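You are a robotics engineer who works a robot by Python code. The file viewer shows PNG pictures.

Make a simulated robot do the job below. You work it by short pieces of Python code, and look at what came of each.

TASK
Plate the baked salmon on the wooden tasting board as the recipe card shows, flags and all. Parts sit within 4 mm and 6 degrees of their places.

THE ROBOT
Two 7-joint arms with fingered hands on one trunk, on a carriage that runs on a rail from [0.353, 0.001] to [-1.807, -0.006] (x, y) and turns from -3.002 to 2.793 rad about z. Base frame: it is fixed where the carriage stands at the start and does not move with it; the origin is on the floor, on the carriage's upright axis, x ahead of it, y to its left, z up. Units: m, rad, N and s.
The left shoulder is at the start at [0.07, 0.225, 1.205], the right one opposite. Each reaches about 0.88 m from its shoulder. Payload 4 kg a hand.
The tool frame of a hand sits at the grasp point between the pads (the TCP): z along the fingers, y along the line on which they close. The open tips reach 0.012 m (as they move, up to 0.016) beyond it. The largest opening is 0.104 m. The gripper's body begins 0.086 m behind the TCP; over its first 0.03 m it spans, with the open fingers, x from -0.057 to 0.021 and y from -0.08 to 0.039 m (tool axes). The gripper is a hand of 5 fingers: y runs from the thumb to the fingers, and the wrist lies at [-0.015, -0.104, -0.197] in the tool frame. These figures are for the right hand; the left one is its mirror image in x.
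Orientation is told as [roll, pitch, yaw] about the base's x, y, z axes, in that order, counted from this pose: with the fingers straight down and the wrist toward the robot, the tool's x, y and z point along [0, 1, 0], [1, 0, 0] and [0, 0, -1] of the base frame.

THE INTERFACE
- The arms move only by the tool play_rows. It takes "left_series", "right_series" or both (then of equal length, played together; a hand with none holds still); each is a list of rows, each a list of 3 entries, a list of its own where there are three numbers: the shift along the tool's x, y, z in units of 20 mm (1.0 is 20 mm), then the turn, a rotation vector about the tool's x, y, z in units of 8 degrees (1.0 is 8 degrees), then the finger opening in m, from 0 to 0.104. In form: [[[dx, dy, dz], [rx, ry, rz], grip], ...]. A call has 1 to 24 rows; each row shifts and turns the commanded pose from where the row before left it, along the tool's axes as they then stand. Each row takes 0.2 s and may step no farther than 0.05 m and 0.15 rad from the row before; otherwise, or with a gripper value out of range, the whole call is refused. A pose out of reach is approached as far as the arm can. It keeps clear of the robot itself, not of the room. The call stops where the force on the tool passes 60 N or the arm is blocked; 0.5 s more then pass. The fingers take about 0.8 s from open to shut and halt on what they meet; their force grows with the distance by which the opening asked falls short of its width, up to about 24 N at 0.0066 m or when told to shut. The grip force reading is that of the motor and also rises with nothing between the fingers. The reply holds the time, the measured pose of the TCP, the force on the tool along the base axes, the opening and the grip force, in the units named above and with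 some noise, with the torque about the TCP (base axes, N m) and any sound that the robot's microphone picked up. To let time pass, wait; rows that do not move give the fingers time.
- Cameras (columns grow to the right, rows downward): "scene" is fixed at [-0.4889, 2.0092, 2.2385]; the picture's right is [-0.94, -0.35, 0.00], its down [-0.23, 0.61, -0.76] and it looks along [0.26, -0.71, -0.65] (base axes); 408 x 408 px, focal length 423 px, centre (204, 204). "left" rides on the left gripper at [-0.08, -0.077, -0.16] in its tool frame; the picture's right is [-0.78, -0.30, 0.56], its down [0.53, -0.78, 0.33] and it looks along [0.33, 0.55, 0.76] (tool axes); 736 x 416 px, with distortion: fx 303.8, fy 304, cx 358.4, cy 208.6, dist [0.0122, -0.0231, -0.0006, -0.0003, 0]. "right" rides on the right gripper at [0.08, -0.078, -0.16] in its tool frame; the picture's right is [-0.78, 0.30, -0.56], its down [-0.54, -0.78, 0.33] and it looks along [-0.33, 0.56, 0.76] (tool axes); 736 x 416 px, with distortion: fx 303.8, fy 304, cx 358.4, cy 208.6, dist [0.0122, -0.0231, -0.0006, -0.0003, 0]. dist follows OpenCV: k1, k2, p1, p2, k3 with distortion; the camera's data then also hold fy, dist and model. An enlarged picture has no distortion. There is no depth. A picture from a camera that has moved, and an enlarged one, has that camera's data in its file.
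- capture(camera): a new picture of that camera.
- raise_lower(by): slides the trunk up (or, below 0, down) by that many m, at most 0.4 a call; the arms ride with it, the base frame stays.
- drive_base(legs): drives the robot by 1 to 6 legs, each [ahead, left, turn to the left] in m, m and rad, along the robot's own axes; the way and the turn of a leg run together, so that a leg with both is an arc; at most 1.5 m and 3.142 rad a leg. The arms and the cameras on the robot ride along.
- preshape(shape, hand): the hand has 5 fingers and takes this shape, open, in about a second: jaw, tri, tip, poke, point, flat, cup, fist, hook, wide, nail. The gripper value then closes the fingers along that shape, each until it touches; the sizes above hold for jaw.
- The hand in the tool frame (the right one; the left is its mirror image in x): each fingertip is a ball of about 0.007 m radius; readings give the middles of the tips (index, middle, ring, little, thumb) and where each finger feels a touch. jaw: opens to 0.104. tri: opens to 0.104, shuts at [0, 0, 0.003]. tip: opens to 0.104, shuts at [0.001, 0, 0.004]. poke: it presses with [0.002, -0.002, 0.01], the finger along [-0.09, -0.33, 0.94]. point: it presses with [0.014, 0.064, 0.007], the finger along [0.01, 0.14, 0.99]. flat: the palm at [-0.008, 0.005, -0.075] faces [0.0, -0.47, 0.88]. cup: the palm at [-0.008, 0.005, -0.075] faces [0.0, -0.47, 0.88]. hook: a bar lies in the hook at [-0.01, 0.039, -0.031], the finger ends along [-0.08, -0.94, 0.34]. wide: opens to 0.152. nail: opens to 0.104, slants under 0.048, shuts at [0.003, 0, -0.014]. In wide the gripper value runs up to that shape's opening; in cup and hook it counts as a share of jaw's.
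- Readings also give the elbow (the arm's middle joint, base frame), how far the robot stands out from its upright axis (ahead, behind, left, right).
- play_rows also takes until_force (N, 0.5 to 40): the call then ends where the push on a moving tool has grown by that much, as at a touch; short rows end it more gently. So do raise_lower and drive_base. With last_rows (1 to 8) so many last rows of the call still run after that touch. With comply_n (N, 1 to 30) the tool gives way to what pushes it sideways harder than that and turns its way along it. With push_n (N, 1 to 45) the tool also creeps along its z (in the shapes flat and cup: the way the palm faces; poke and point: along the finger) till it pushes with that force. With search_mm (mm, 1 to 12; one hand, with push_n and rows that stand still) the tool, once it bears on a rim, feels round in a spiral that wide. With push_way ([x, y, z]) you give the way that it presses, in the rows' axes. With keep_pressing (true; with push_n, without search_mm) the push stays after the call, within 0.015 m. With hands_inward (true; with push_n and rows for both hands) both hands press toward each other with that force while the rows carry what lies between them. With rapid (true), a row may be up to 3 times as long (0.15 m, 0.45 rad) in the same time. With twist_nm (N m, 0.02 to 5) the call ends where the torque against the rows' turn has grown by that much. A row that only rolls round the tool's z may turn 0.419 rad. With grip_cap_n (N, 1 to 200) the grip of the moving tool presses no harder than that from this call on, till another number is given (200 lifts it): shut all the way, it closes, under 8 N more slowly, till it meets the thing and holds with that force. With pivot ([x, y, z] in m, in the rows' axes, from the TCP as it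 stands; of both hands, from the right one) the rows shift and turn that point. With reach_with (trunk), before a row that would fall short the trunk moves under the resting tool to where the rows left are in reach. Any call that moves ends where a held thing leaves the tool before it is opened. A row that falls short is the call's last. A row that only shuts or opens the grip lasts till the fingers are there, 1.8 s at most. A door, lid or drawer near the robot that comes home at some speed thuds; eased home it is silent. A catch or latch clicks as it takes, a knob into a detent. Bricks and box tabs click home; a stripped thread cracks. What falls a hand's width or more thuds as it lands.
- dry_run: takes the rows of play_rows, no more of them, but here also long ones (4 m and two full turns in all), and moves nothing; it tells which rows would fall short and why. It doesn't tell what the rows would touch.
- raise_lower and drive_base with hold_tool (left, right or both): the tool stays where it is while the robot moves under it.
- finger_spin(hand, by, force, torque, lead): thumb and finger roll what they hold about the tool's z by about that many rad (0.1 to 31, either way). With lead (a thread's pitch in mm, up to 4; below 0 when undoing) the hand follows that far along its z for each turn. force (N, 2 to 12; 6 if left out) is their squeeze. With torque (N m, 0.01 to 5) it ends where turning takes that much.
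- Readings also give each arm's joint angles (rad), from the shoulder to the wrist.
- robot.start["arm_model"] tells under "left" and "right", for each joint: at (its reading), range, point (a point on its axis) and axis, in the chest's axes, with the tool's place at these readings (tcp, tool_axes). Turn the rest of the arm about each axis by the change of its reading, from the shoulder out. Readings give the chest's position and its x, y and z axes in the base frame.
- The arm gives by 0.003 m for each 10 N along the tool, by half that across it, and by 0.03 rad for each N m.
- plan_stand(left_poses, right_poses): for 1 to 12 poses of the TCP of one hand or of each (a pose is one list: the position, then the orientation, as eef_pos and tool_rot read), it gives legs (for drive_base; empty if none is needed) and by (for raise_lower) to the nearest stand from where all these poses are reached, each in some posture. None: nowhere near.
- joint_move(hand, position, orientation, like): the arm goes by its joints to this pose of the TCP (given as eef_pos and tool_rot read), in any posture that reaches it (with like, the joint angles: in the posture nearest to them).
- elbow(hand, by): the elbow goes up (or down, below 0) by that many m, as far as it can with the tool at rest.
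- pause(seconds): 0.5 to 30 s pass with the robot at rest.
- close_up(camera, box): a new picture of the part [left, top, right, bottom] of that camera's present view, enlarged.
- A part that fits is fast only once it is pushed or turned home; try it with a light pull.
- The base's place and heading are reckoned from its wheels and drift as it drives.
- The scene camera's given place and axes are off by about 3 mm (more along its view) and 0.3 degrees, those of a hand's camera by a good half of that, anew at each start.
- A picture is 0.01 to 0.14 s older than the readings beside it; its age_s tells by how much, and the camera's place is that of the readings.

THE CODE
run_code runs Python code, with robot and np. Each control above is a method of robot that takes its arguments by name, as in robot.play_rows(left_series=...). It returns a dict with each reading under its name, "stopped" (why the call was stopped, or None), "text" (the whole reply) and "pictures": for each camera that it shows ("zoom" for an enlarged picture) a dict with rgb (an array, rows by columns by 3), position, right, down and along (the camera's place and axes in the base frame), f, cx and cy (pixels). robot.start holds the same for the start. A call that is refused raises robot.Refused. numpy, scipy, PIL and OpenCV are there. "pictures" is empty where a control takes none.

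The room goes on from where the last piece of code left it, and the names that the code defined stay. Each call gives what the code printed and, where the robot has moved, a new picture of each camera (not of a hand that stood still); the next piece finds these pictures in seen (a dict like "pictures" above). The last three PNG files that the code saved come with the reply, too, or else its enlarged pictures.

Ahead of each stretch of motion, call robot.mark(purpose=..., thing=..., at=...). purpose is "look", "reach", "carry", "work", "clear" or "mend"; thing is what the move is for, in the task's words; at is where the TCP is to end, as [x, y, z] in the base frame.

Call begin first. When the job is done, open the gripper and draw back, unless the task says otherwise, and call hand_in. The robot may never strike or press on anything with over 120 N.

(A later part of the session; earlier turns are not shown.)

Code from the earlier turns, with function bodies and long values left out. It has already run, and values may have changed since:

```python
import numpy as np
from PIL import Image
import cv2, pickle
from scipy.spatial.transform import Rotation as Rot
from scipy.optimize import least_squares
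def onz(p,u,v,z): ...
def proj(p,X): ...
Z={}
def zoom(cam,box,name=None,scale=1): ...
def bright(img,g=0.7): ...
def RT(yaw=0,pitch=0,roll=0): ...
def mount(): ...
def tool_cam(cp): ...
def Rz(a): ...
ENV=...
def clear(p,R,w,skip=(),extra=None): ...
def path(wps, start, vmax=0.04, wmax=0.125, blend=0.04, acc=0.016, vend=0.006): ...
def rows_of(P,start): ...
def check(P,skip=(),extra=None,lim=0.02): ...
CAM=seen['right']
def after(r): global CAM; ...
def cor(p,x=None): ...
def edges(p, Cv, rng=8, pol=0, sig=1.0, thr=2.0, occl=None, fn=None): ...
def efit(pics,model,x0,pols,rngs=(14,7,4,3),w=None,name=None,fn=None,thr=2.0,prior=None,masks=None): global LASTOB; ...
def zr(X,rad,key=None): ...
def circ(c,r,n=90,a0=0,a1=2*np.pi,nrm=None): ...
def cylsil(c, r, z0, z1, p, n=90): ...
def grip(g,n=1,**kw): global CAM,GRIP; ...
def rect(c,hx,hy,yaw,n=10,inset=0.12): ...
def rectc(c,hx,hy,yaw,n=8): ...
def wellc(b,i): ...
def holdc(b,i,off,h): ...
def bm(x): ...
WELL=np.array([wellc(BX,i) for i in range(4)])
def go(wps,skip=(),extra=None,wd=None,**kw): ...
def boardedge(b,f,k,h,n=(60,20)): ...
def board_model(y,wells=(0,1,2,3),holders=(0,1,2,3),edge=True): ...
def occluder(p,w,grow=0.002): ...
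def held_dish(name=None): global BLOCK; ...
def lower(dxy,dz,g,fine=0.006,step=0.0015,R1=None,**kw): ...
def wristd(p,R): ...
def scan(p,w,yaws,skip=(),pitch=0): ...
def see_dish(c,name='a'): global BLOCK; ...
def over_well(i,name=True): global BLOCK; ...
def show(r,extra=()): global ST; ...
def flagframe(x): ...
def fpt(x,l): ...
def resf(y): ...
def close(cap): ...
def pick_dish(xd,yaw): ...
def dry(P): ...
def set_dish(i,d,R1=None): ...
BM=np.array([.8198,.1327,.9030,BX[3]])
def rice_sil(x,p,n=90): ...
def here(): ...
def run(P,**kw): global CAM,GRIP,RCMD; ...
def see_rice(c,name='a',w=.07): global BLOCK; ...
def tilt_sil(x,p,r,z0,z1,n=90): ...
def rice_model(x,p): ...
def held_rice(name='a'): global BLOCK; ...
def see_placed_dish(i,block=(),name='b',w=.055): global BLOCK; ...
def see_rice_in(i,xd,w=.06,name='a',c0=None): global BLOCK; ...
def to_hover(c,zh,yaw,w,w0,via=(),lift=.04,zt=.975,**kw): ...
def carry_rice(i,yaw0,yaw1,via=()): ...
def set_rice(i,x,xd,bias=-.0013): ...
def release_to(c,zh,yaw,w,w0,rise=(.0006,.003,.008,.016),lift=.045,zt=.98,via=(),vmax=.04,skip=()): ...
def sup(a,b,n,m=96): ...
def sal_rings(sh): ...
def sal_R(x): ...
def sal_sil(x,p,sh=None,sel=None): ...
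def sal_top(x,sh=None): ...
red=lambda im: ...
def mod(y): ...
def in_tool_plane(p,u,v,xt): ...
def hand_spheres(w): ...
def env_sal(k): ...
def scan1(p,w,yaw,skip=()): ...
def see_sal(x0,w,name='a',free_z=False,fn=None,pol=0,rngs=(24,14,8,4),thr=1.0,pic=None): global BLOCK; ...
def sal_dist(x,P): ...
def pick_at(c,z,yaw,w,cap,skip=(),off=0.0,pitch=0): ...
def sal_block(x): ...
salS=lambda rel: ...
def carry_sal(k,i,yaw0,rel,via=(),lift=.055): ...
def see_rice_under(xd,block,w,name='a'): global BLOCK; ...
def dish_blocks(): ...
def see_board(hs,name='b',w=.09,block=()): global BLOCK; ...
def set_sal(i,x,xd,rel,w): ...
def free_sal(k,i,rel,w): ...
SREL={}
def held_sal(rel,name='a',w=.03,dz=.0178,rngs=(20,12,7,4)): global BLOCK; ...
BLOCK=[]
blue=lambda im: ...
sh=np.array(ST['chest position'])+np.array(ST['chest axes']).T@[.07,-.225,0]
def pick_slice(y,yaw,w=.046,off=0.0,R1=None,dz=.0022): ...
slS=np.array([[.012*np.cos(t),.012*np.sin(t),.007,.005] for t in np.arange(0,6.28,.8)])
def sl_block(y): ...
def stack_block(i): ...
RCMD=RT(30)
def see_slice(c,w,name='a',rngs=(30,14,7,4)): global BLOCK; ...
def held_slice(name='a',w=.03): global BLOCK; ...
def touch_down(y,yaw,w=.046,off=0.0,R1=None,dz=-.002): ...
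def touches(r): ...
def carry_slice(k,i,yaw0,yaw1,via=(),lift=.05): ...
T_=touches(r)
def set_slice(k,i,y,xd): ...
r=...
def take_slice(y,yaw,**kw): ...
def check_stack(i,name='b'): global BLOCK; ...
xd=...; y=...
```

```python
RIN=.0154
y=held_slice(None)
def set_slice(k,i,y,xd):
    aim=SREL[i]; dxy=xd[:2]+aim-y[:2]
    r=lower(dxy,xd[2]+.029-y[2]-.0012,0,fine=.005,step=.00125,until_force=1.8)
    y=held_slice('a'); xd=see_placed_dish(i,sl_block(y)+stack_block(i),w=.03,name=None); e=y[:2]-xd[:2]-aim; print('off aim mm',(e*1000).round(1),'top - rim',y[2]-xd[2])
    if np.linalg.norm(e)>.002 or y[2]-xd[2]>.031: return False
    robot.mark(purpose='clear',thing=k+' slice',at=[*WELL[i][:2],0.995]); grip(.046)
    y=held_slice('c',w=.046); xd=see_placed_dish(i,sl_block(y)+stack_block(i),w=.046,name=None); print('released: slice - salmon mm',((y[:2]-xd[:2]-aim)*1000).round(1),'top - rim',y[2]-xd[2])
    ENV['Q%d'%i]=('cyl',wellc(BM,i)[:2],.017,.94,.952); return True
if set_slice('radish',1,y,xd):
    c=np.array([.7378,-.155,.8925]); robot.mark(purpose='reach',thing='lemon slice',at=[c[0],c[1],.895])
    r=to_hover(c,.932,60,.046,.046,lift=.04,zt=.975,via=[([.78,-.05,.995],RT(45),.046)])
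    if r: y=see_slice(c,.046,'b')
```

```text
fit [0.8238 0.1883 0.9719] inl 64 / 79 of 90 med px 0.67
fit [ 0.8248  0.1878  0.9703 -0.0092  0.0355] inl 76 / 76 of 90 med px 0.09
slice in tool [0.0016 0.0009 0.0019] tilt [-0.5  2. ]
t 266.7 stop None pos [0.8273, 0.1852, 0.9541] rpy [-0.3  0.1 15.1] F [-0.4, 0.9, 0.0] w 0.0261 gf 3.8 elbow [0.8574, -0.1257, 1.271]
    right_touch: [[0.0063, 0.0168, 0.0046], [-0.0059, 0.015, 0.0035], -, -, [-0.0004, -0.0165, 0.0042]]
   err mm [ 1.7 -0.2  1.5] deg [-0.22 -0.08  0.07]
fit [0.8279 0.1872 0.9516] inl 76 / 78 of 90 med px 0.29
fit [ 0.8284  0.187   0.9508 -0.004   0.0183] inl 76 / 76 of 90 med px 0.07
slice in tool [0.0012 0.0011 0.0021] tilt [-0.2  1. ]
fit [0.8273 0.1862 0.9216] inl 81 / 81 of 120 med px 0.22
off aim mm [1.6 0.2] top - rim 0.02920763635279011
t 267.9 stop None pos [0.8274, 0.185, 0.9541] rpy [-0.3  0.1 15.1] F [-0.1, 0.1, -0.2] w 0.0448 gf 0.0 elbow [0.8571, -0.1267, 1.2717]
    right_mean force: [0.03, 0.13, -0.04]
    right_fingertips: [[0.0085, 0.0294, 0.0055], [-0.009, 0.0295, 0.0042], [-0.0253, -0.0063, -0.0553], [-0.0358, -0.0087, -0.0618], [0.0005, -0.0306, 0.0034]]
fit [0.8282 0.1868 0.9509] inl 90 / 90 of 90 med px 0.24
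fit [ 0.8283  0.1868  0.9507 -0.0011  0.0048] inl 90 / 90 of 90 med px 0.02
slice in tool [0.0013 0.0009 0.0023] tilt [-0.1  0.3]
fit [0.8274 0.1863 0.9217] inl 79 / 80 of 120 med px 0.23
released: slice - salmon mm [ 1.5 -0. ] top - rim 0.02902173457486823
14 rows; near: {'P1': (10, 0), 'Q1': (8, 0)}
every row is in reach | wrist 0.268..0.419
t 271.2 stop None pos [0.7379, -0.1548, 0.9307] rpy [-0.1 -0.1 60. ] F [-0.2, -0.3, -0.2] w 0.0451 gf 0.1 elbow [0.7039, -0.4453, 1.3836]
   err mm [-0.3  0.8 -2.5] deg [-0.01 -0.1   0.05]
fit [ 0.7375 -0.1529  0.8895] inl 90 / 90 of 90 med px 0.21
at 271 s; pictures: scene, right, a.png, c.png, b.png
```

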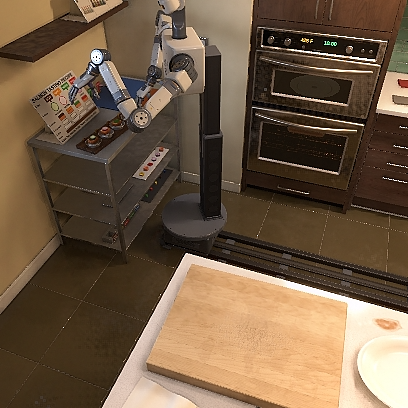

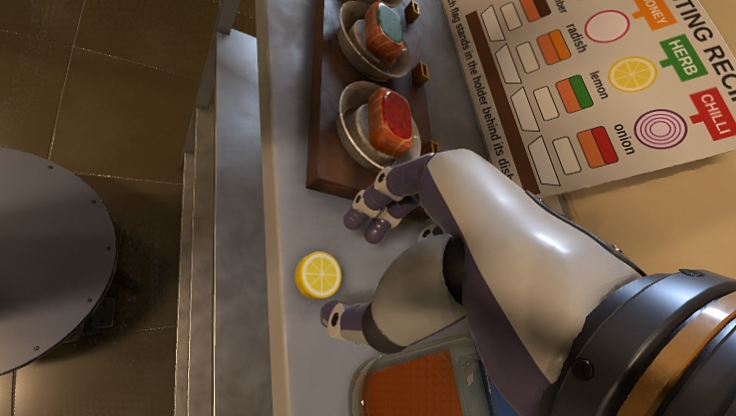

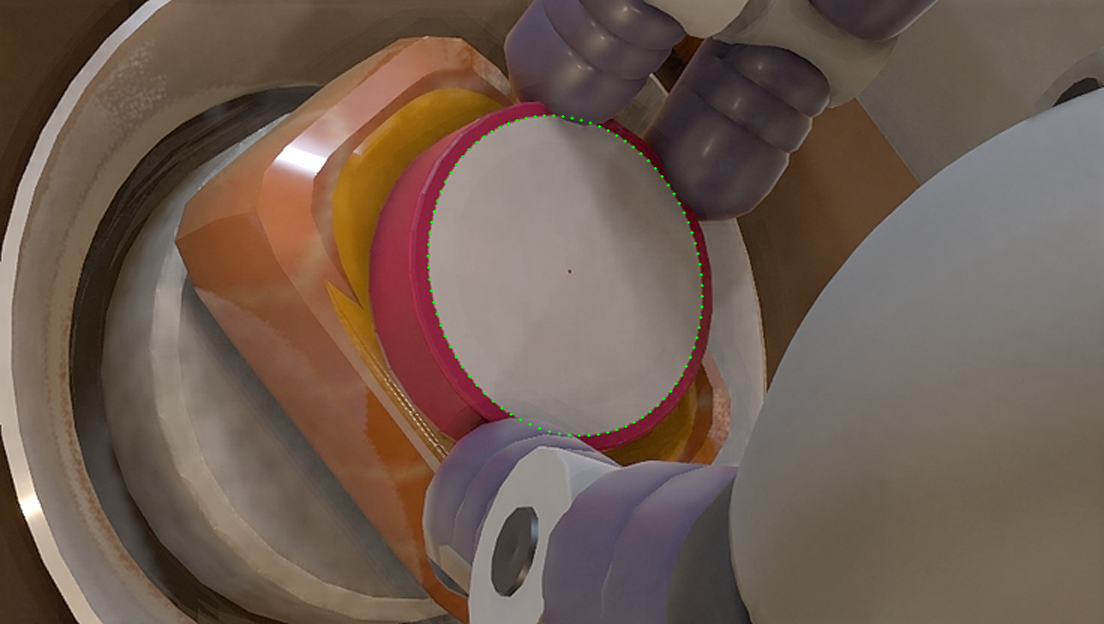

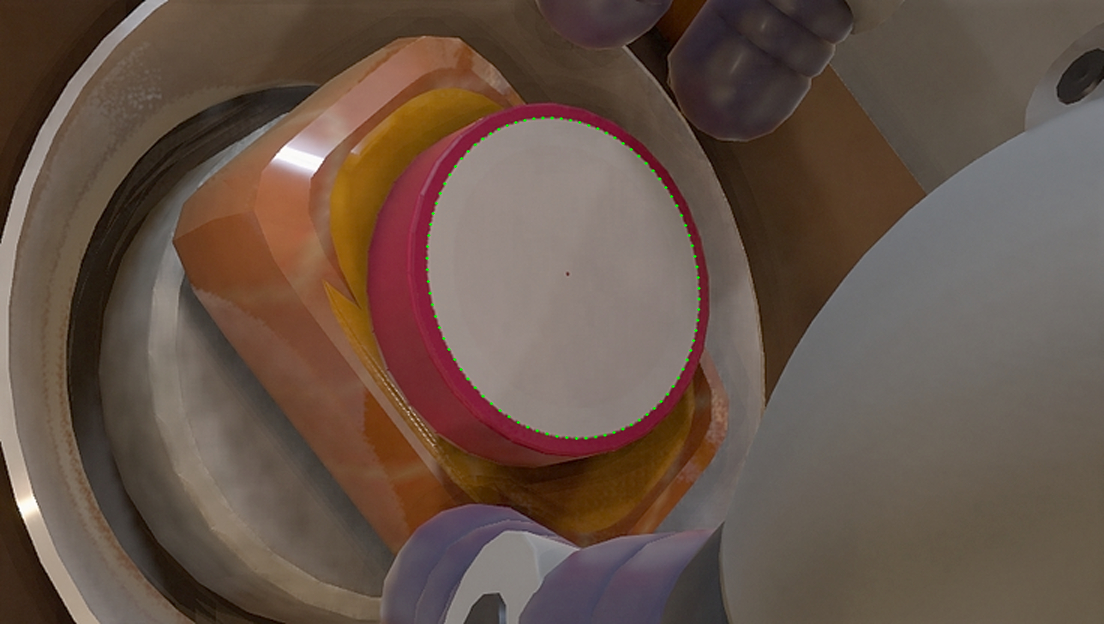

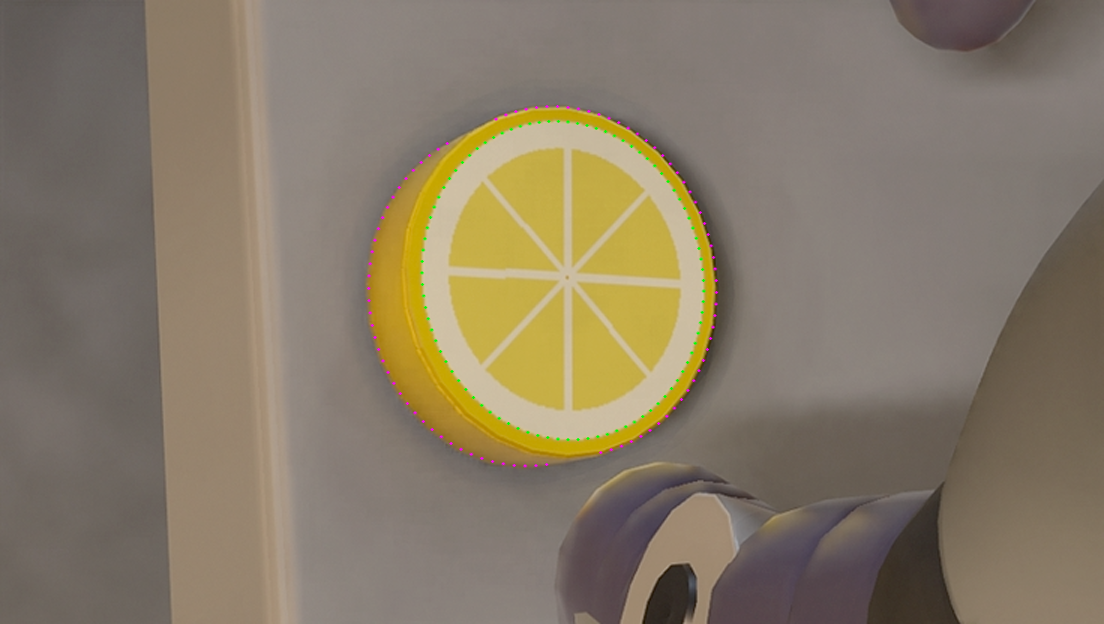

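```python
if take_slice(y,60):
    del ENV['lem']
    if carry_slice('lemon',2,60,20,[([.76,-.09,.995],RT(45),0)],lift=.07):
        y=held_slice(); xd=see_placed_dish(2,sl_block(y)+stack_block(2),w=.03,name=None); print('dish - slice',xd-y[:3]); check_stack(1)
```

```text
t 274.3 stop stopped in row 13 (right hand): the force on the tool changed by as much as pos [0.737, -0.1536, 0.893] rpy [-0.1 -0.1 60. ] F [1.2, 0.6, 0.2] w 0.0463 gf 0.1 elbow [0.7394, -0.418, 1.3612]
    right_touch: [-, -, -, -, [0.0029, -0.0355, 0.0118]]
   err mm [ 0.4 -0.8  5.6] deg [-0.02 -0.1   0.03]
   tool over top (hover frame) 0.003595813744692977
fit [ 0.7378 -0.1541  0.8916] inl 90 / 90 of 90 med px 0.03
slice in tool [-0.0002  0.0006  0.0015]
t 275.8 stop None pos [0.7371, -0.1536, 0.8933] rpy [-0.1 -0.1 60. ] F [0.1, 0.3, 0.9] w 0.0249 gf 3.8 elbow [0.7366, -0.4201, 1.3577]
    right_mean force: [-0.31, -0.08, 1.45]
    right_fingertips: [[0.009, 0.02, 0.004], [-0.0091, 0.0199, 0.0037], [-0.0251, -0.0078, -0.0597], [-0.0363, -0.0079, -0.066], [-0.0001, -0.0233, 0.0028]]
    right_touch: [[0.0078, 0.0143, 0.0054], [-0.0072, 0.0151, 0.0038], -, -, [-0.0006, -0.019, 0.0051]]
fit [ 0.738  -0.1542  0.8916] inl 76 / 76 of 90 med px 0.24
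fit [ 0.7382 -0.1541  0.8913 -0.0063  0.0082] inl 75 / 75 of 90 med px 0.06
slice in tool [-0.0004  0.0007  0.0021] tilt [-0.4  0.5]
14 rows; near: {'table': (-1, 0), 'P2': (18, 13)}
every row is in reach | wrist 0.254..0.350
t 279.2 stop None pos [0.81, 0.079, 0.9733] rpy [ 0.1  0.2 20. ] F [-0.8, 1.1, -0.7] w 0.0254 gf 3.8 elbow [0.8343, -0.2591, 1.2617]
    right_touch: [[0.0079, 0.0147, 0.0042], [-0.0069, 0.0152, 0.0041], -, -, [-0.001, -0.0172, 0.0026]]
   err mm [-2.1  0.3  0.8] deg [0.12 0.18 0.05]
fit [0.8106 0.0782 0.9721] inl 72 / 76 of 90 med px 0.47
fit [0.8108 0.0782 0.9719 0.0127 0.0219] inl 75 / 75 of 90 med px 0.08
slice in tool [-0.0006  0.0006  0.0019] tilt [0.7 1.3]
fit [0.812  0.0787 0.9223] inl 75 / 75 of 120 med px 0.03
dish - slice [ 0.0013  0.0005 -0.0497]
fit [0.826  0.187  0.9222] inl 114 / 114 of 120 med px 0.25
fit [0.827  0.1876 0.9511] inl 90 / 90 of 90 med px 0.24
stack 1 slice - dish [0.001  0.0006 0.0289]
at 279 s; pictures: scene, right, c.png, a.png, b.png
```

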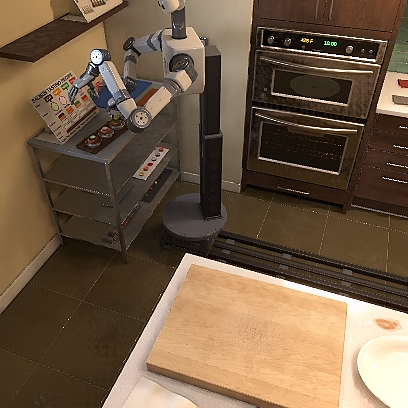

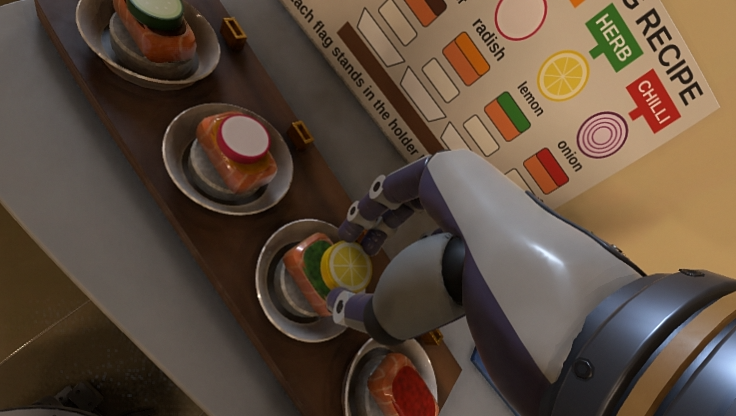

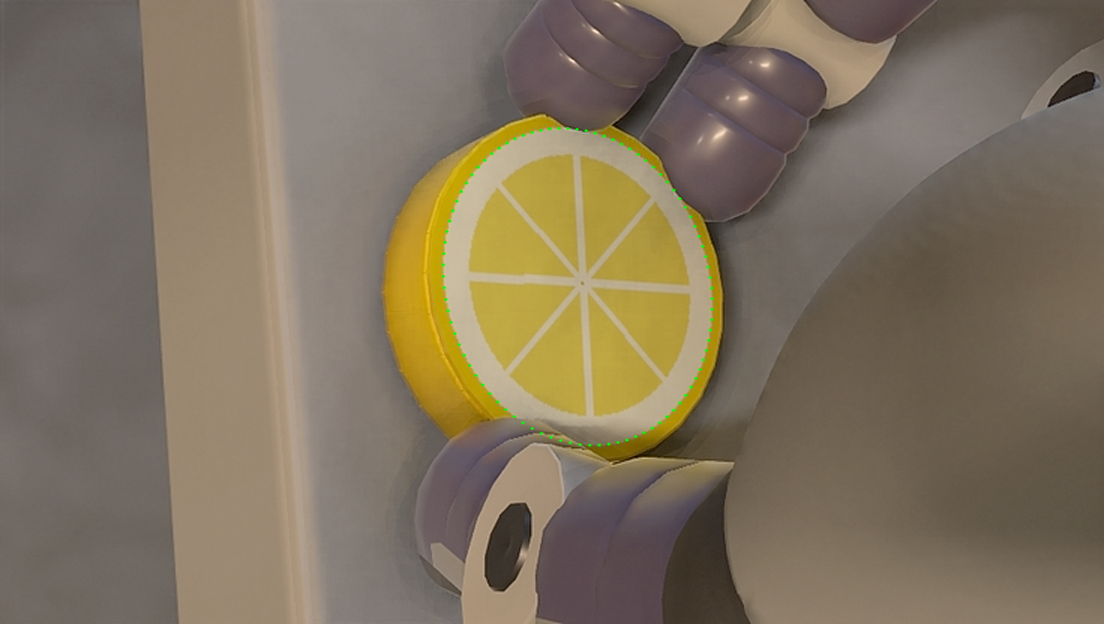

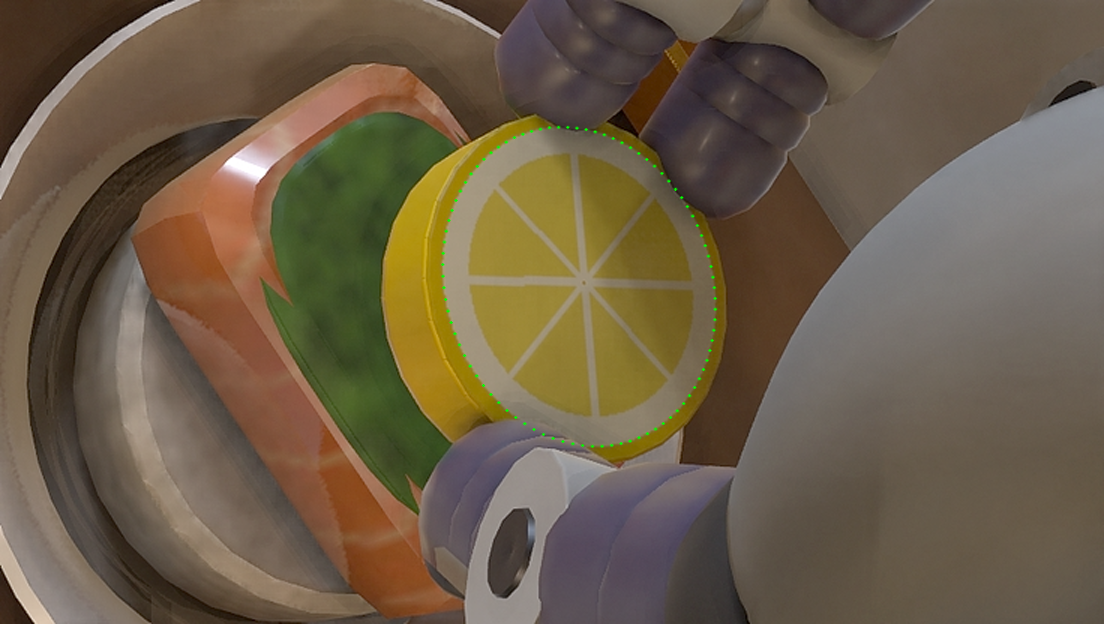

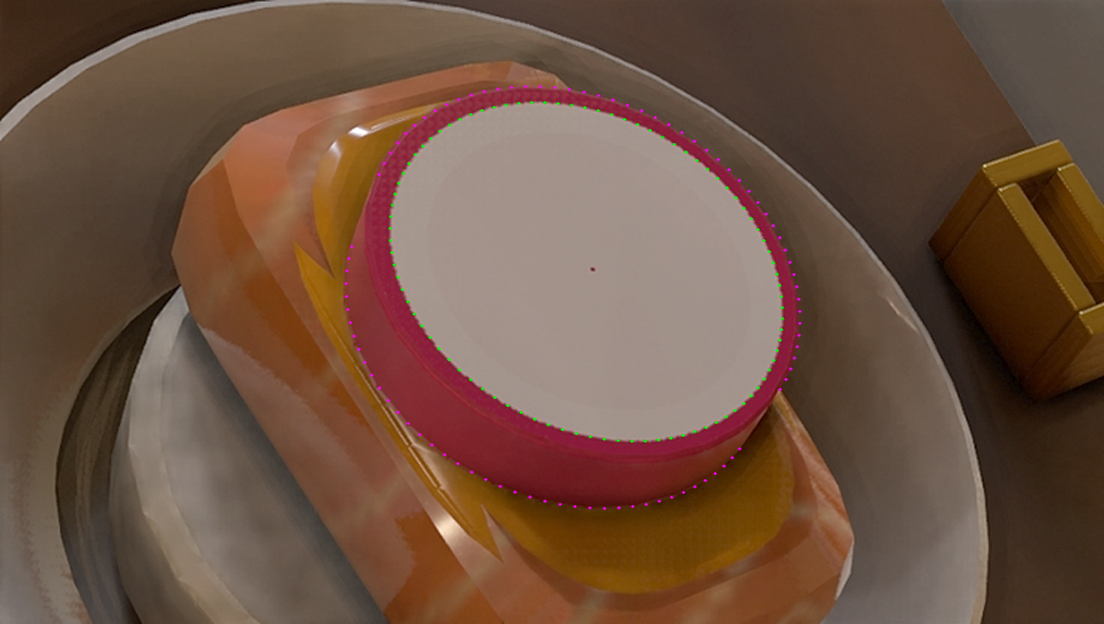

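```python
ok=set_slice('lemon',2,y,xd); print(ok)
BLOCK=[]
yo=efit(Z['onion_d3'],lambda y:[circ(y,RIN)],[1.223,-.41,.891],[1],rngs=(30,14,7,4),thr=1.5,fn=blue)
ims=[]
for key,c in [('chilli_d3',(1.174,-.308)),('honey_d3',(1.172,-.407)),('honey_d4',(1.172,-.407)),('soy_d4',(1.168,-.507))]:
    ims.append(cv2.resize(bright(Z[key]['rgb'],.6),None,fx=1.0,fy=1.0))
Image.fromarray(cv2.resize(ims[0][60:300,230:600],None,fx=4,fy=4,interpolation=cv2.INTER_CUBIC)).save('a.png')
Image.fromarray(cv2.resize(ims[1][120:360,300:670],None,fx=4,fy=4,interpolation=cv2.INTER_CUBIC)).save('b.png')
Image.fromarray(cv2.resize(ims[3][60:300,260:630],None,fx=4,fy=4,interpolation=cv2.INTER_CUBIC)).save('c.png')
```

```text
t 281.6 stop stopped in row 8 (right hand): the force on the tool changed by as much as  pos [0.8125, 0.079, 0.9542] rpy [ 0.2  0.1 20. ] F [1.1, 0.4, -0.2] w 0.0247 gf 4.3 elbow [0.8339, -0.2516, 1.2612]
    right_touch: [[0.008, 0.0153, 0.0036], [-0.0061, 0.0146, 0.0045], -, -, [0.0003, -0.017, 0.0036]]
   err mm [2.3 0.  0.2] deg [0.04 0.13 0.05]
fit [0.8143 0.0786 0.9502] inl 74 / 75 of 90 med px 0.21
fit [0.8145 0.0786 0.95   0.0001 0.007 ] inl 76 / 76 of 90 med px 0.20
slice in tool [-0.0004  0.0008  0.0022] tilt [0.  0.4]
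fit [0.8139 0.0779 0.9211] inl 79 / 79 of 120 med px 0.01
off aim mm [0.5 1.1] top - rim 0.028847025615637012
t 282.8 stop None pos [0.8126, 0.079, 0.954] rpy [ 0.2  0.2 20. ] F [0.5, 0.7, 0.6] w 0.0463 gf 0.0 elbow [0.8339, -0.2516, 1.2612]
    right_mean force: [-0.34, -0.01, 0.27]
    right_fingertips: [[0.0085, 0.0301, 0.0041], [-0.0085, 0.03, 0.0044], [-0.0246, -0.0067, -0.0558], [-0.0369, -0.0071, -0.0636], [-0.0003, -0.0319, 0.0028]]
fit [0.8144 0.0786 0.9502] inl 90 / 90 of 90 med px 0.03
fit [ 0.8145  0.0786  0.9501 -0.0006  0.0017] inl 90 / 90 of 90 med px 0.02
slice in tool [-0.0003  0.0007  0.0018] tilt [-0.   0.1]
fit [0.8139 0.0779 0.9211] inl 77 / 77 of 120 med px 0.01
released: slice - salmon mm [0.5 1.1] top - rim 0.028991612923975785
True
fit [ 1.2232 -0.4103  0.8904] inl 90 / 90 of 90 med px 0.24
at 283 s; pictures: scene, right, a.png, b.png, c.png
```

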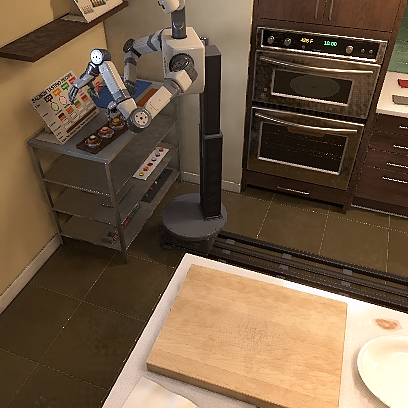

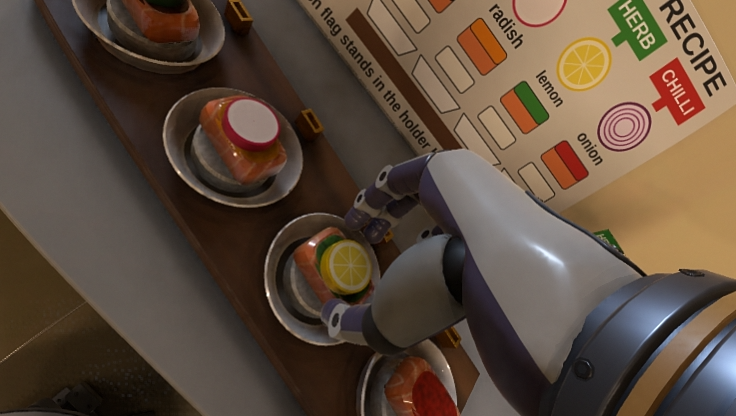

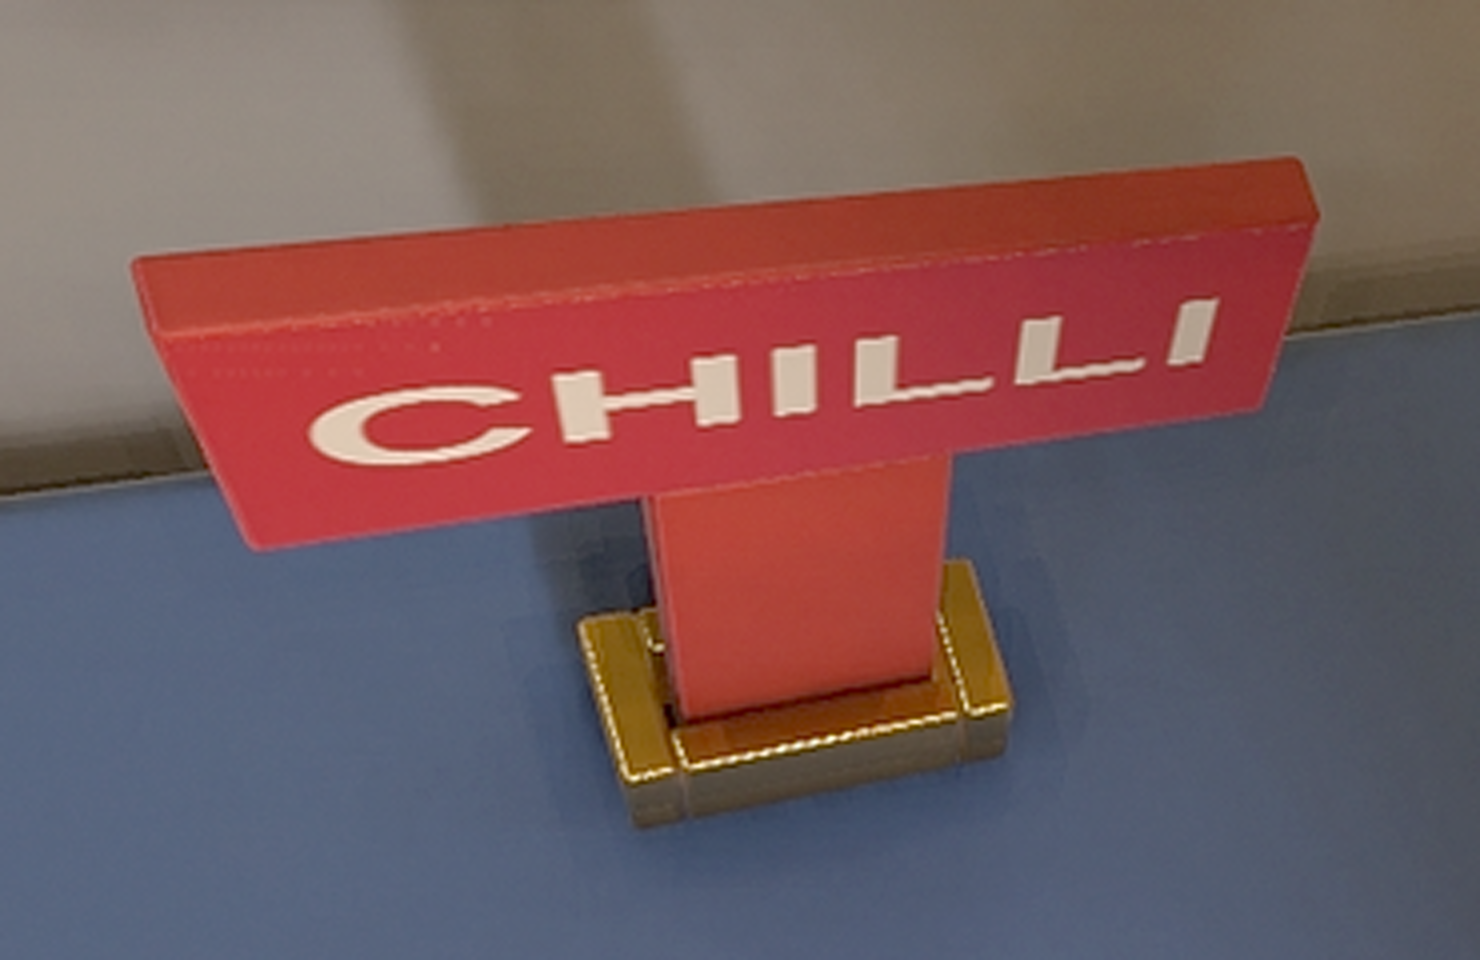

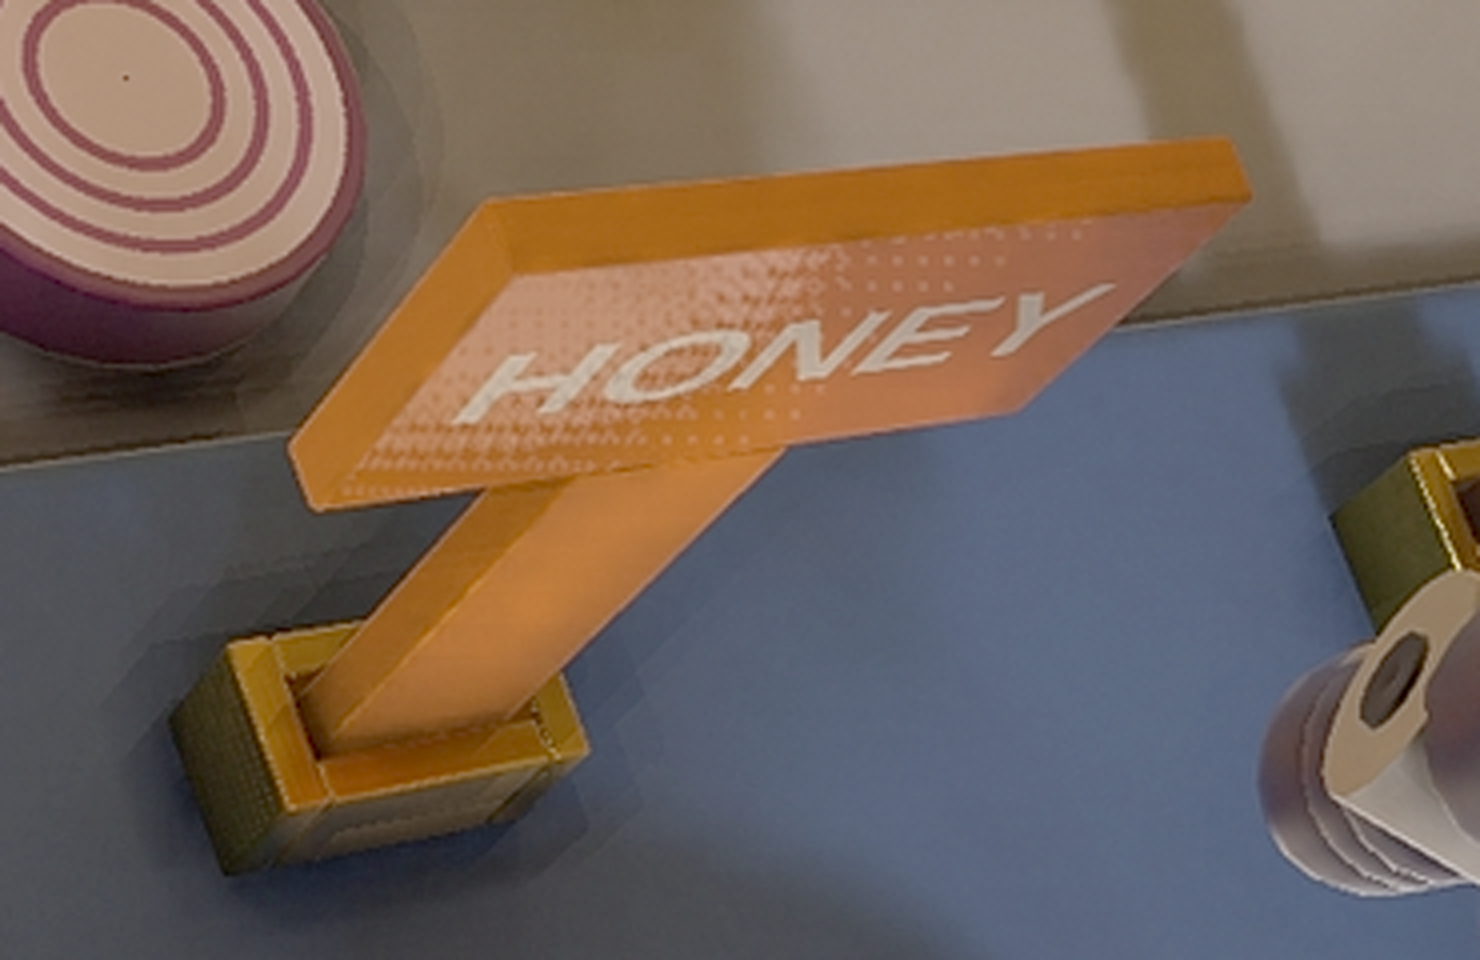

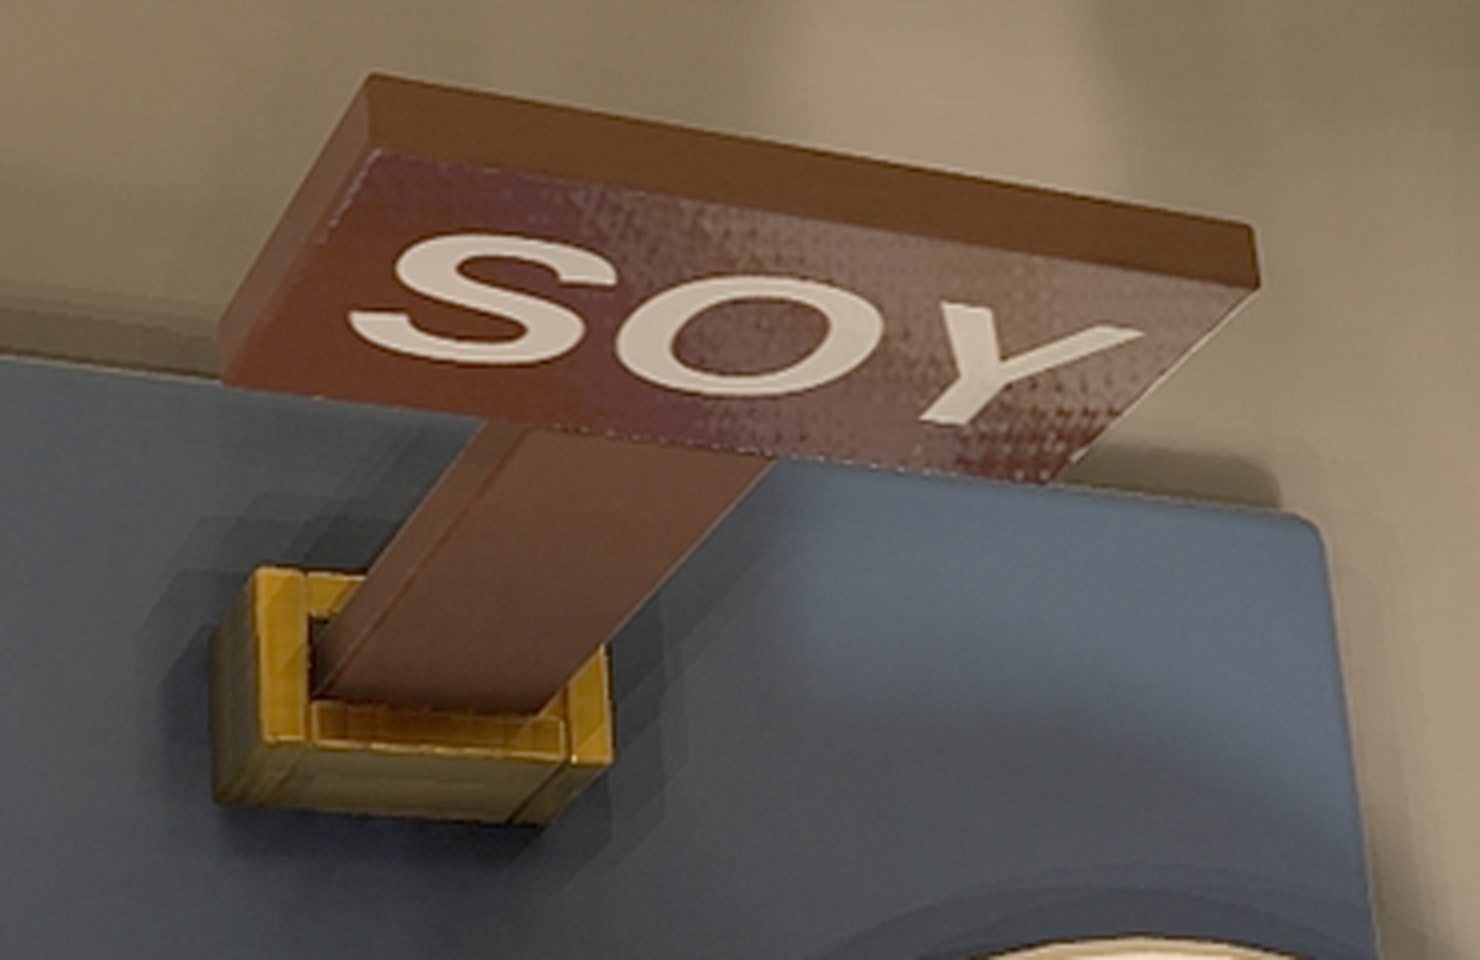

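```python
def cr(o): return lambda u,v:(o[0]+u/4,o[1]+v/4)
OB={'chilli':(Z['chilli_d3'],cr((230,60)),{(1,1,1):(131,259),(1,-1,1):(1299,155),(-1,1,1):(154,337),(-1,-1,1):(1321,217),(-1,1,0):(254,551),(-1,-1,0):(1262,408)},{(1,1,1):(577,620),(1,-1,1):(968,559),(-1,1,1):(624,783),(-1,-1,1):(1014,710),(-1,1,0):(638,829),(-1,-1,0):(1005,757)},[(1,(660,491)),(-1,(950,451)),(1,(686,718)),(-1,(931,676))]),
'honey':(Z['honey_d3'],cr((300,120)),{(1,1,1):(486,200),(1,-1,1):(1229,137),(-1,1,1):(512,277),(-1,-1,1):(1253,199),(-1,1,0):(318,512),(1,1,0):(287,446),(-1,-1,0):(1017,412)},{(1,1,1):(230,644),(-1,1,1):(290,815),(-1,-1,1):(592,750),(1,1,0):(168,718),(-1,1,0):(228,879),(-1,-1,0):(513,818)},[(1,(560,480)),(1,(327,755)),(-1,(785,447)),(-1,(512,718))]),
'soy':(Z['soy_d4'],cr((260,60)),{(1,1,1):(369,70),(1,-1,1):(1255,225),(-1,1,1):(376,150),(-1,-1,1):(1261,290),(-1,1,0):(225,387),(1,1,0):(216,322),(-1,-1,0):(1047,486)},{(1,1,1):(254,565),(-1,1,1):(264,742),(-1,-1,1):(614,766),(-1,1,0):(215,806),(-1,-1,0):(547,827),(1,1,0):(208,637)},[(1,(525,422)),(1,(325,695)),(-1,(778,460)),(-1,(540,712))])}
def resf(y,show_=False):
    T,Wd,Hs,Ht,Sw,hx,hy,hh=y[:8]; out=[]
    for j,(k,(p,f,sg,ho,st)) in enumerate(OB.items()):
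        q=y[8+9*j:17+9*j]; hc=q[:3]; hyaw=q[3]; fx=np.r_[hc[:2]+q[4:6],hc[2],q[6:9]]
        for s_,uv in sg.items(): out+=list(proj(p,fpt(fx,[T*s_[0],Wd*s_[1],Ht if s_[2] else Hs]))-f(*uv))
        for s_,uv in ho.items(): out+=list(proj(p,hc+Rz(np.degrees(hyaw))@[hx*s_[0],hy*s_[1],hh*s_[2]])-f(*uv))
        for s_,uv in st:
            a,b=proj(p,fpt(fx,[-T,Sw*s_,0])),proj(p,fpt(fx,[-T,Sw*s_,.05])); d=(b-a)/np.linalg.norm(b-a); e=np.array(f(*uv))-a; out.append(d[0]*e[1]-d[1]*e[0])
        out+=[(hc[2]-.889)/.001,q[4]/.0006,q[5]/.0006,(q[6]-hyaw)/.03,q[7]/.04,q[8]/.04]
    return np.array(out)
y0=[.002,.023,.05,.076,.007,.0056,.0106,.016]+sum([[x_,y_,.889,0,0,0,0,0,0] for x_,y_ in((1.174,-.308),(1.172,-.407),(1.168,-.507))],[])
s_=least_squares(resf,y0,x_scale=.001); FY=s_.x; print('T,W,Hs,Ht,Sw,hx,hy,hh',FY[:8],'rms',np.sqrt(np.mean(s_.fun**2)),np.abs(s_.fun).max())
for j,k in enumerate(OB): print(k,FY[8+9*j:17+9*j])
print('mat edge',[onz(Z['honey_d3'],*cr((300,120))(u,v),.8885) for u,v in((0,470),(280,435),(1480,283))])
print('cart back edge',[onz(Z['honey_d3'],u,v,.8815) for u,v in((100,49),(600,44))])
```

```text
T,W,Hs,Ht,Sw,hx,hy,hh [0.0019 0.0229 0.0505 0.0762 0.0068 0.0057 0.0107 0.0117] rms 0.6002116143514854 3.009924589689021
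chilli [ 1.1742 -0.3078  0.8891 -0.0144  0.     -0.0001 -0.0078 -0.0002 -0.0019]
honey [ 1.1734 -0.4085  0.8885 -0.0014 -0.0001 -0.0001 -0.0105  0.0026 -0.0042]
soy [ 1.1733 -0.5074  0.8893 -0.0136 -0.      0.     -0.012  -0.0003 -0.0027]
mat edge [array([ 1.1974, -0.3931,  0.8885]), array([ 1.1972, -0.4127,  0.8885]), array([ 1.1962, -0.5258,  0.8885])]
cart back edge [array([ 1.2572, -0.3639,  0.8815]), array([ 1.2585, -0.5296,  0.8815])]
at 283 s; pictures: none, as the robot has not moved
```

```python
_hs=hand_spheres
def hand_spheres(w):
    S=_hs(w); h=w/2+.0077
    nail=[[x,-h-.0035-k*.0022,.0085-k*.005,.003] for x in(-.003,.003) for k in range(3)]
    return np.r_[S[:-1],nail,S[-1:]]
FL=dict(herb=(1.176,-.207),chilli=(1.1742,-.3078),honey=(1.1734,-.4085),soy=(1.1733,-.5074))
for n,(x_,y_) in FL.items():
    ENV['flag_'+n]=('box',(x_,y_,.952),(.002,.023,.013)); ENV['stem_'+n]=('box',(x_,y_,.915),(.002,.007,.026)); ENV['mh_'+n]=('box',(x_,y_,.895),(.0057,.0107,.006))
ENV['mat']=('box',(1.047,-.35,.885),(.15,.223,.0037)); ENV['table']=('box',(.98,-.12,.7965),(.278,.49,.085)); ENV['oni']=('cyl',(1.2232,-.4103),.017,.8815,.8905)
o=np.array([1.2232,-.4103,.8932])
for skip in[('table',),('table','flag_honey','stem_honey')]:
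    res_=[]
    for yaw in range(-75,-29,3):
        for ry in(-5,0,3,6,9):
            for off in(0,.001,.002):
                R=RT(yaw)@Rot.from_euler('y',ry,degrees=True).as_matrix(); q=o+off*R[:,1]
                wr=q+R@[-.015,-.1044,-.1973]; reach=np.hypot(*(wr-sh)[:2]); m={}
                for dz in(0,.004,.01,.02,.035,.05,.07):
                    for k,d in clear(q+[0,0,dz],R,.040,skip).items(): m[k]=min(m.get(k,9),d)
                sc=min(m[k]*(1.5 if k in('mat','oni') else 1) for k in m)
                ks=sorted(m,key=m.get)[:4]; res_.append((float(round(sc*1000,1)),yaw,ry,off,[(k,float(round(m[k]*1000,1))) for k in ks],float(round(reach,3))))
    res_.sort(reverse=True)
    for a in res_[:6]: print(a)
    print()
# reach test: same poses relative to the chest, as if the trunk were lowered by dzt
def dry_at(p,R,dzt):
    p0,Rr,_=here(); q=np.array(p)+[0,0,-dzt]
    P=path([((p0+q)/2+[0,0,.05],RT(-15),.04),(q,R,.04)],here(),vmax=.05,acc=.05,vend=.02)
    print(dzt,robot.dry_run(right_series=rows_of(P,here()))['text'].split('\nright fingertips')[0])
for dzt in(-.2,-.24,-.28): dry_at(o,RT(-54)@Rot.from_euler('y',3,degrees=True).as_matrix(),dzt)
```

```text
(3.2, -54, 9, 0.001, [('oni', 2.2), ('mat', 2.2), ('flag_honey', 3.2), ('back', 11.9)], 0.624)
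(3.1, -54, 6, 0.001, [('mat', 2.1), ('oni', 2.2), ('flag_honey', 3.8), ('back', 10.4)], 0.63)
(2.9, -54, 3, 0.001, [('mat', 2.0), ('oni', 2.2), ('flag_honey', 4.7), ('back', 8.9)], 0.636)
(2.8, -57, 3, 0.001, [('oni', 2.2), ('flag_honey', 2.8), ('mat', 3.3), ('back', 5.8)], 0.638)
(2.7, -54, 0, 0.001, [('mat', 1.8), ('oni', 2.2), ('back', 4.4), ('flag_honey', 6.0)], 0.642)
(2.3, -54, 6, 0, [('mat', 1.5), ('flag_honey', 2.9), ('oni', 3.2), ('back', 11.0)], 0.629)

(4.8, -60, 9, 0, [('oni', 3.2), ('mat', 4.4), ('back', 16.0), ('flag_soy', 16.3)], 0.626)
(4.8, -60, 6, 0, [('oni', 3.2), ('mat', 4.3), ('back', 8.5), ('flag_soy', 19.8)], 0.633)
(4.8, -63, 9, 0, [('oni', 3.2), ('mat', 5.9), ('back', 11.3), ('flag_soy', 17.4)], 0.628)
(4.8, -66, 9, 0, [('oni', 3.2), ('back', 6.0), ('mat', 7.4), ('flag_soy', 18.8)], 0.63)
(4.5, -57, 9, 0, [('mat', 3.0), ('oni', 3.2), ('back', 14.2), ('flag_soy', 15.6)], 0.624)
(4.3, -57, 6, 0, [('mat', 2.9), ('oni', 3.2), ('back', 12.6), ('flag_soy', 19.2)], 0.631)

-0.2 every row is in reach
-0.24 every row is in reach
-0.28 every row is in reach
at 283 s; pictures: scene
```

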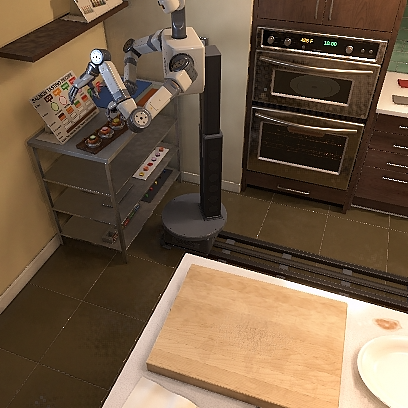

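```python
RO=RT(-55)@Rot.from_euler('y',5,degrees=True).as_matrix()
robot.mark(purpose='reach',thing='onion slice',at=[1.223,-.41,.893])
p0,Rr,_=here()
P=go([(p0+[0,0,.04],Rr,.046),([.93,-.13,1.01],RT(-10),.046),([1.10,-.35,1.02],RT(-45),.046)])
if dry(P):
    r=run(P)
    if not r['stopped']:
        r=robot.raise_lower(by=-0.2,hold_tool='right'); after(r); print(r['chest position'],r['left_eef_pos'],r['right_joint angles'])
        if Rot.from_matrix(tool_cam(CAM)[1]@RCMD.T).magnitude()>.01: RCMD=None
        P=go([([1.21,-.405,1.005],RO,.04),([1.222,-.41,.985],RO,.04),([1.222,-.41,.945],RO,.04)],vmax=.025,acc=.01,vend=.004,blend=.02); dry(P)
        pw=zoom('right',[150,0,560,230],'wall_o',1.5)
```

```text
17 rows; near: {'P2': (9, 0), 'Q2': (6, 0)}
every row is in reach | wrist 0.314..0.527
t 286.6 stop None pos [1.0986, -0.3514, 1.0217] rpy [ -0.1   0.2 -45. ] F [0.7, 0.7, 0.6] w 0.0459 gf 0.0 elbow [0.7565, -0.4071, 1.364]
   err mm [-2.  -0.2  0.9] deg [ 0.16  0.23 -0.06]
t 290.0 stop None pos [1.0984, -0.3513, 1.022] rpy [ -0.1   0.2 -45. ] F [-0.7, 0.6, 0.3] w 0.0459 gf 0.1 elbow [0.7293, -0.4292, 1.1916]
[0.3521, 0.0005, 1.1872] [0.6862, 0.4926, 1.1073] [1.374, 1.627, -1.292, 1.552, 0.958, -1.478, 1.307]
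11 rows; near: {'back': (12, 8), 'flag_honey': (15, 10)}
every row is in reach | wrist 0.505..0.633
at 290 s; pictures: scene, right, left, wall_o.png
```

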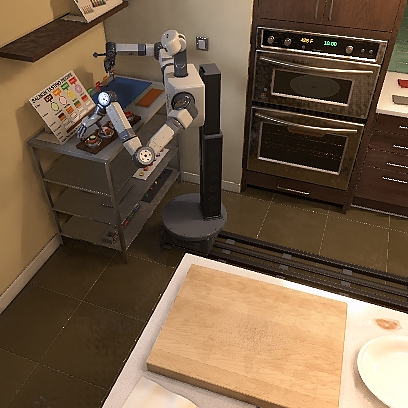

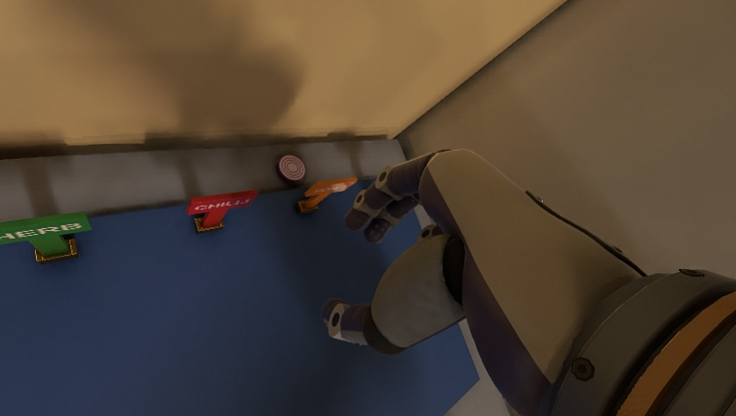

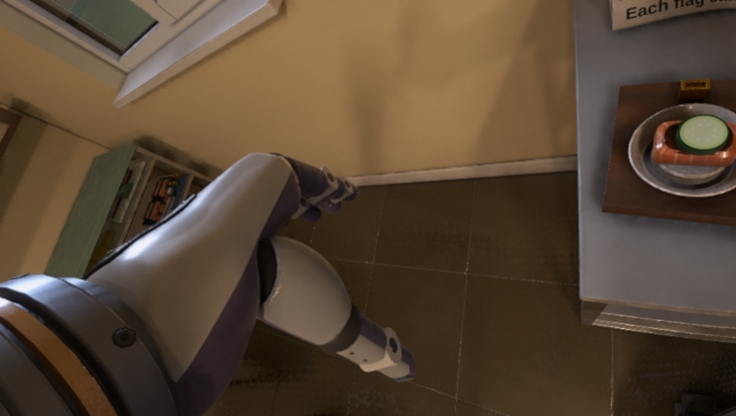

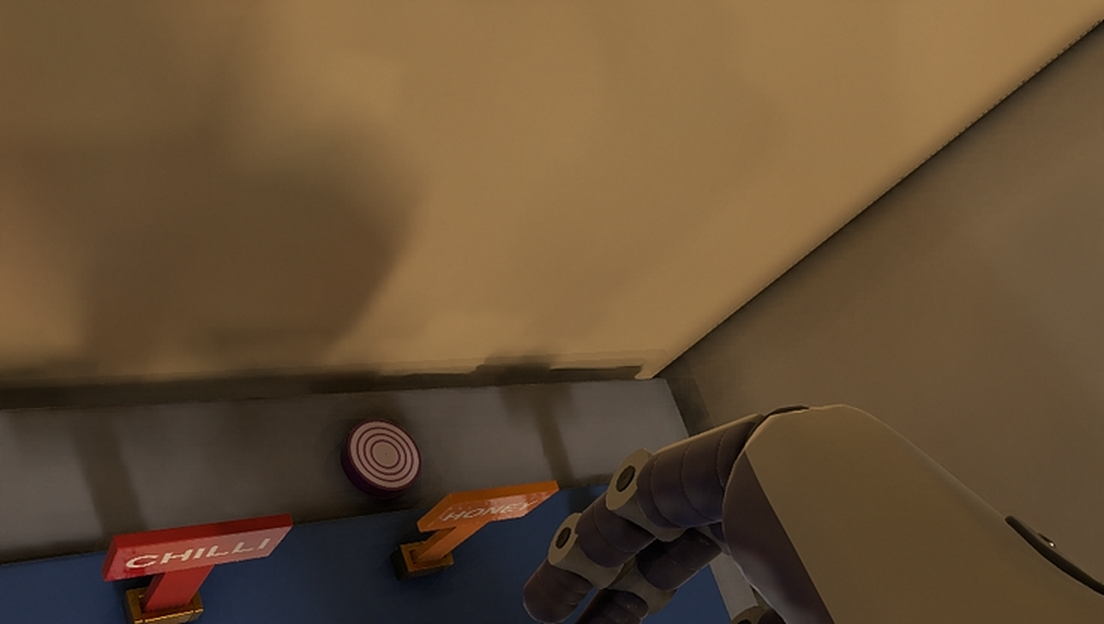

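```python
import inspect
print(here())
print(len(P))
```

```text
(array([ 1.0985, -0.3494,  1.0212]), array([[ 0.7073,  0.7069, -0.0012],
       [ 0.7069, -0.7073,  0.0009],
       [-0.0002, -0.0015, -1.    ]]), 0.046)
11
at 290 s; pictures: none, as the robot has not moved
```

```python
robot.mark(purpose='reach',thing='onion slice',at=[1.223,-0.410,0.889])
P=go([([1.21,-.405,1.005],RO,.04),([1.222,-.41,.985],RO,.04),([1.222,-.41,.945],RO,.04)],vmax=.025,acc=.01,vend=.004,blend=.02)
if dry(P):
    r=run(P)
    yo=see_slice(np.array([1.2232,-.4103,.8905]),.04,'a')
    tp,R=tool_cam(CAM); print(tp, R.T@(yo-tp)); print(RO)
```

```text
11 rows; near: {'back': (12, 8), 'flag_honey': (15, 10)}
every row is in reach | wrist 0.505..0.633
t 292.5 stop None pos [1.2213, -0.4101, 0.9442] rpy [  5.    0.1 -54.9] F [0.6, 0.7, 0.1] w 0.0396 gf 0.1 elbow [0.8135, -0.3407, 1.1575]
   err mm [-0.2  0.5 -0.9] deg [ 0.17 -0.02  0.06]
fit [ 1.2238 -0.409   0.8903] inl 78 / 78 of 90 med px 0.24
[ 1.2218 -0.4095  0.9441] [-0.0028  0.0008  0.0538]
[[ 0.816   0.5736  0.0714]
 [ 0.5714 -0.8192  0.05  ]
 [ 0.0872  0.     -0.9962]]
at 293 s; pictures: scene, right, a.png
```

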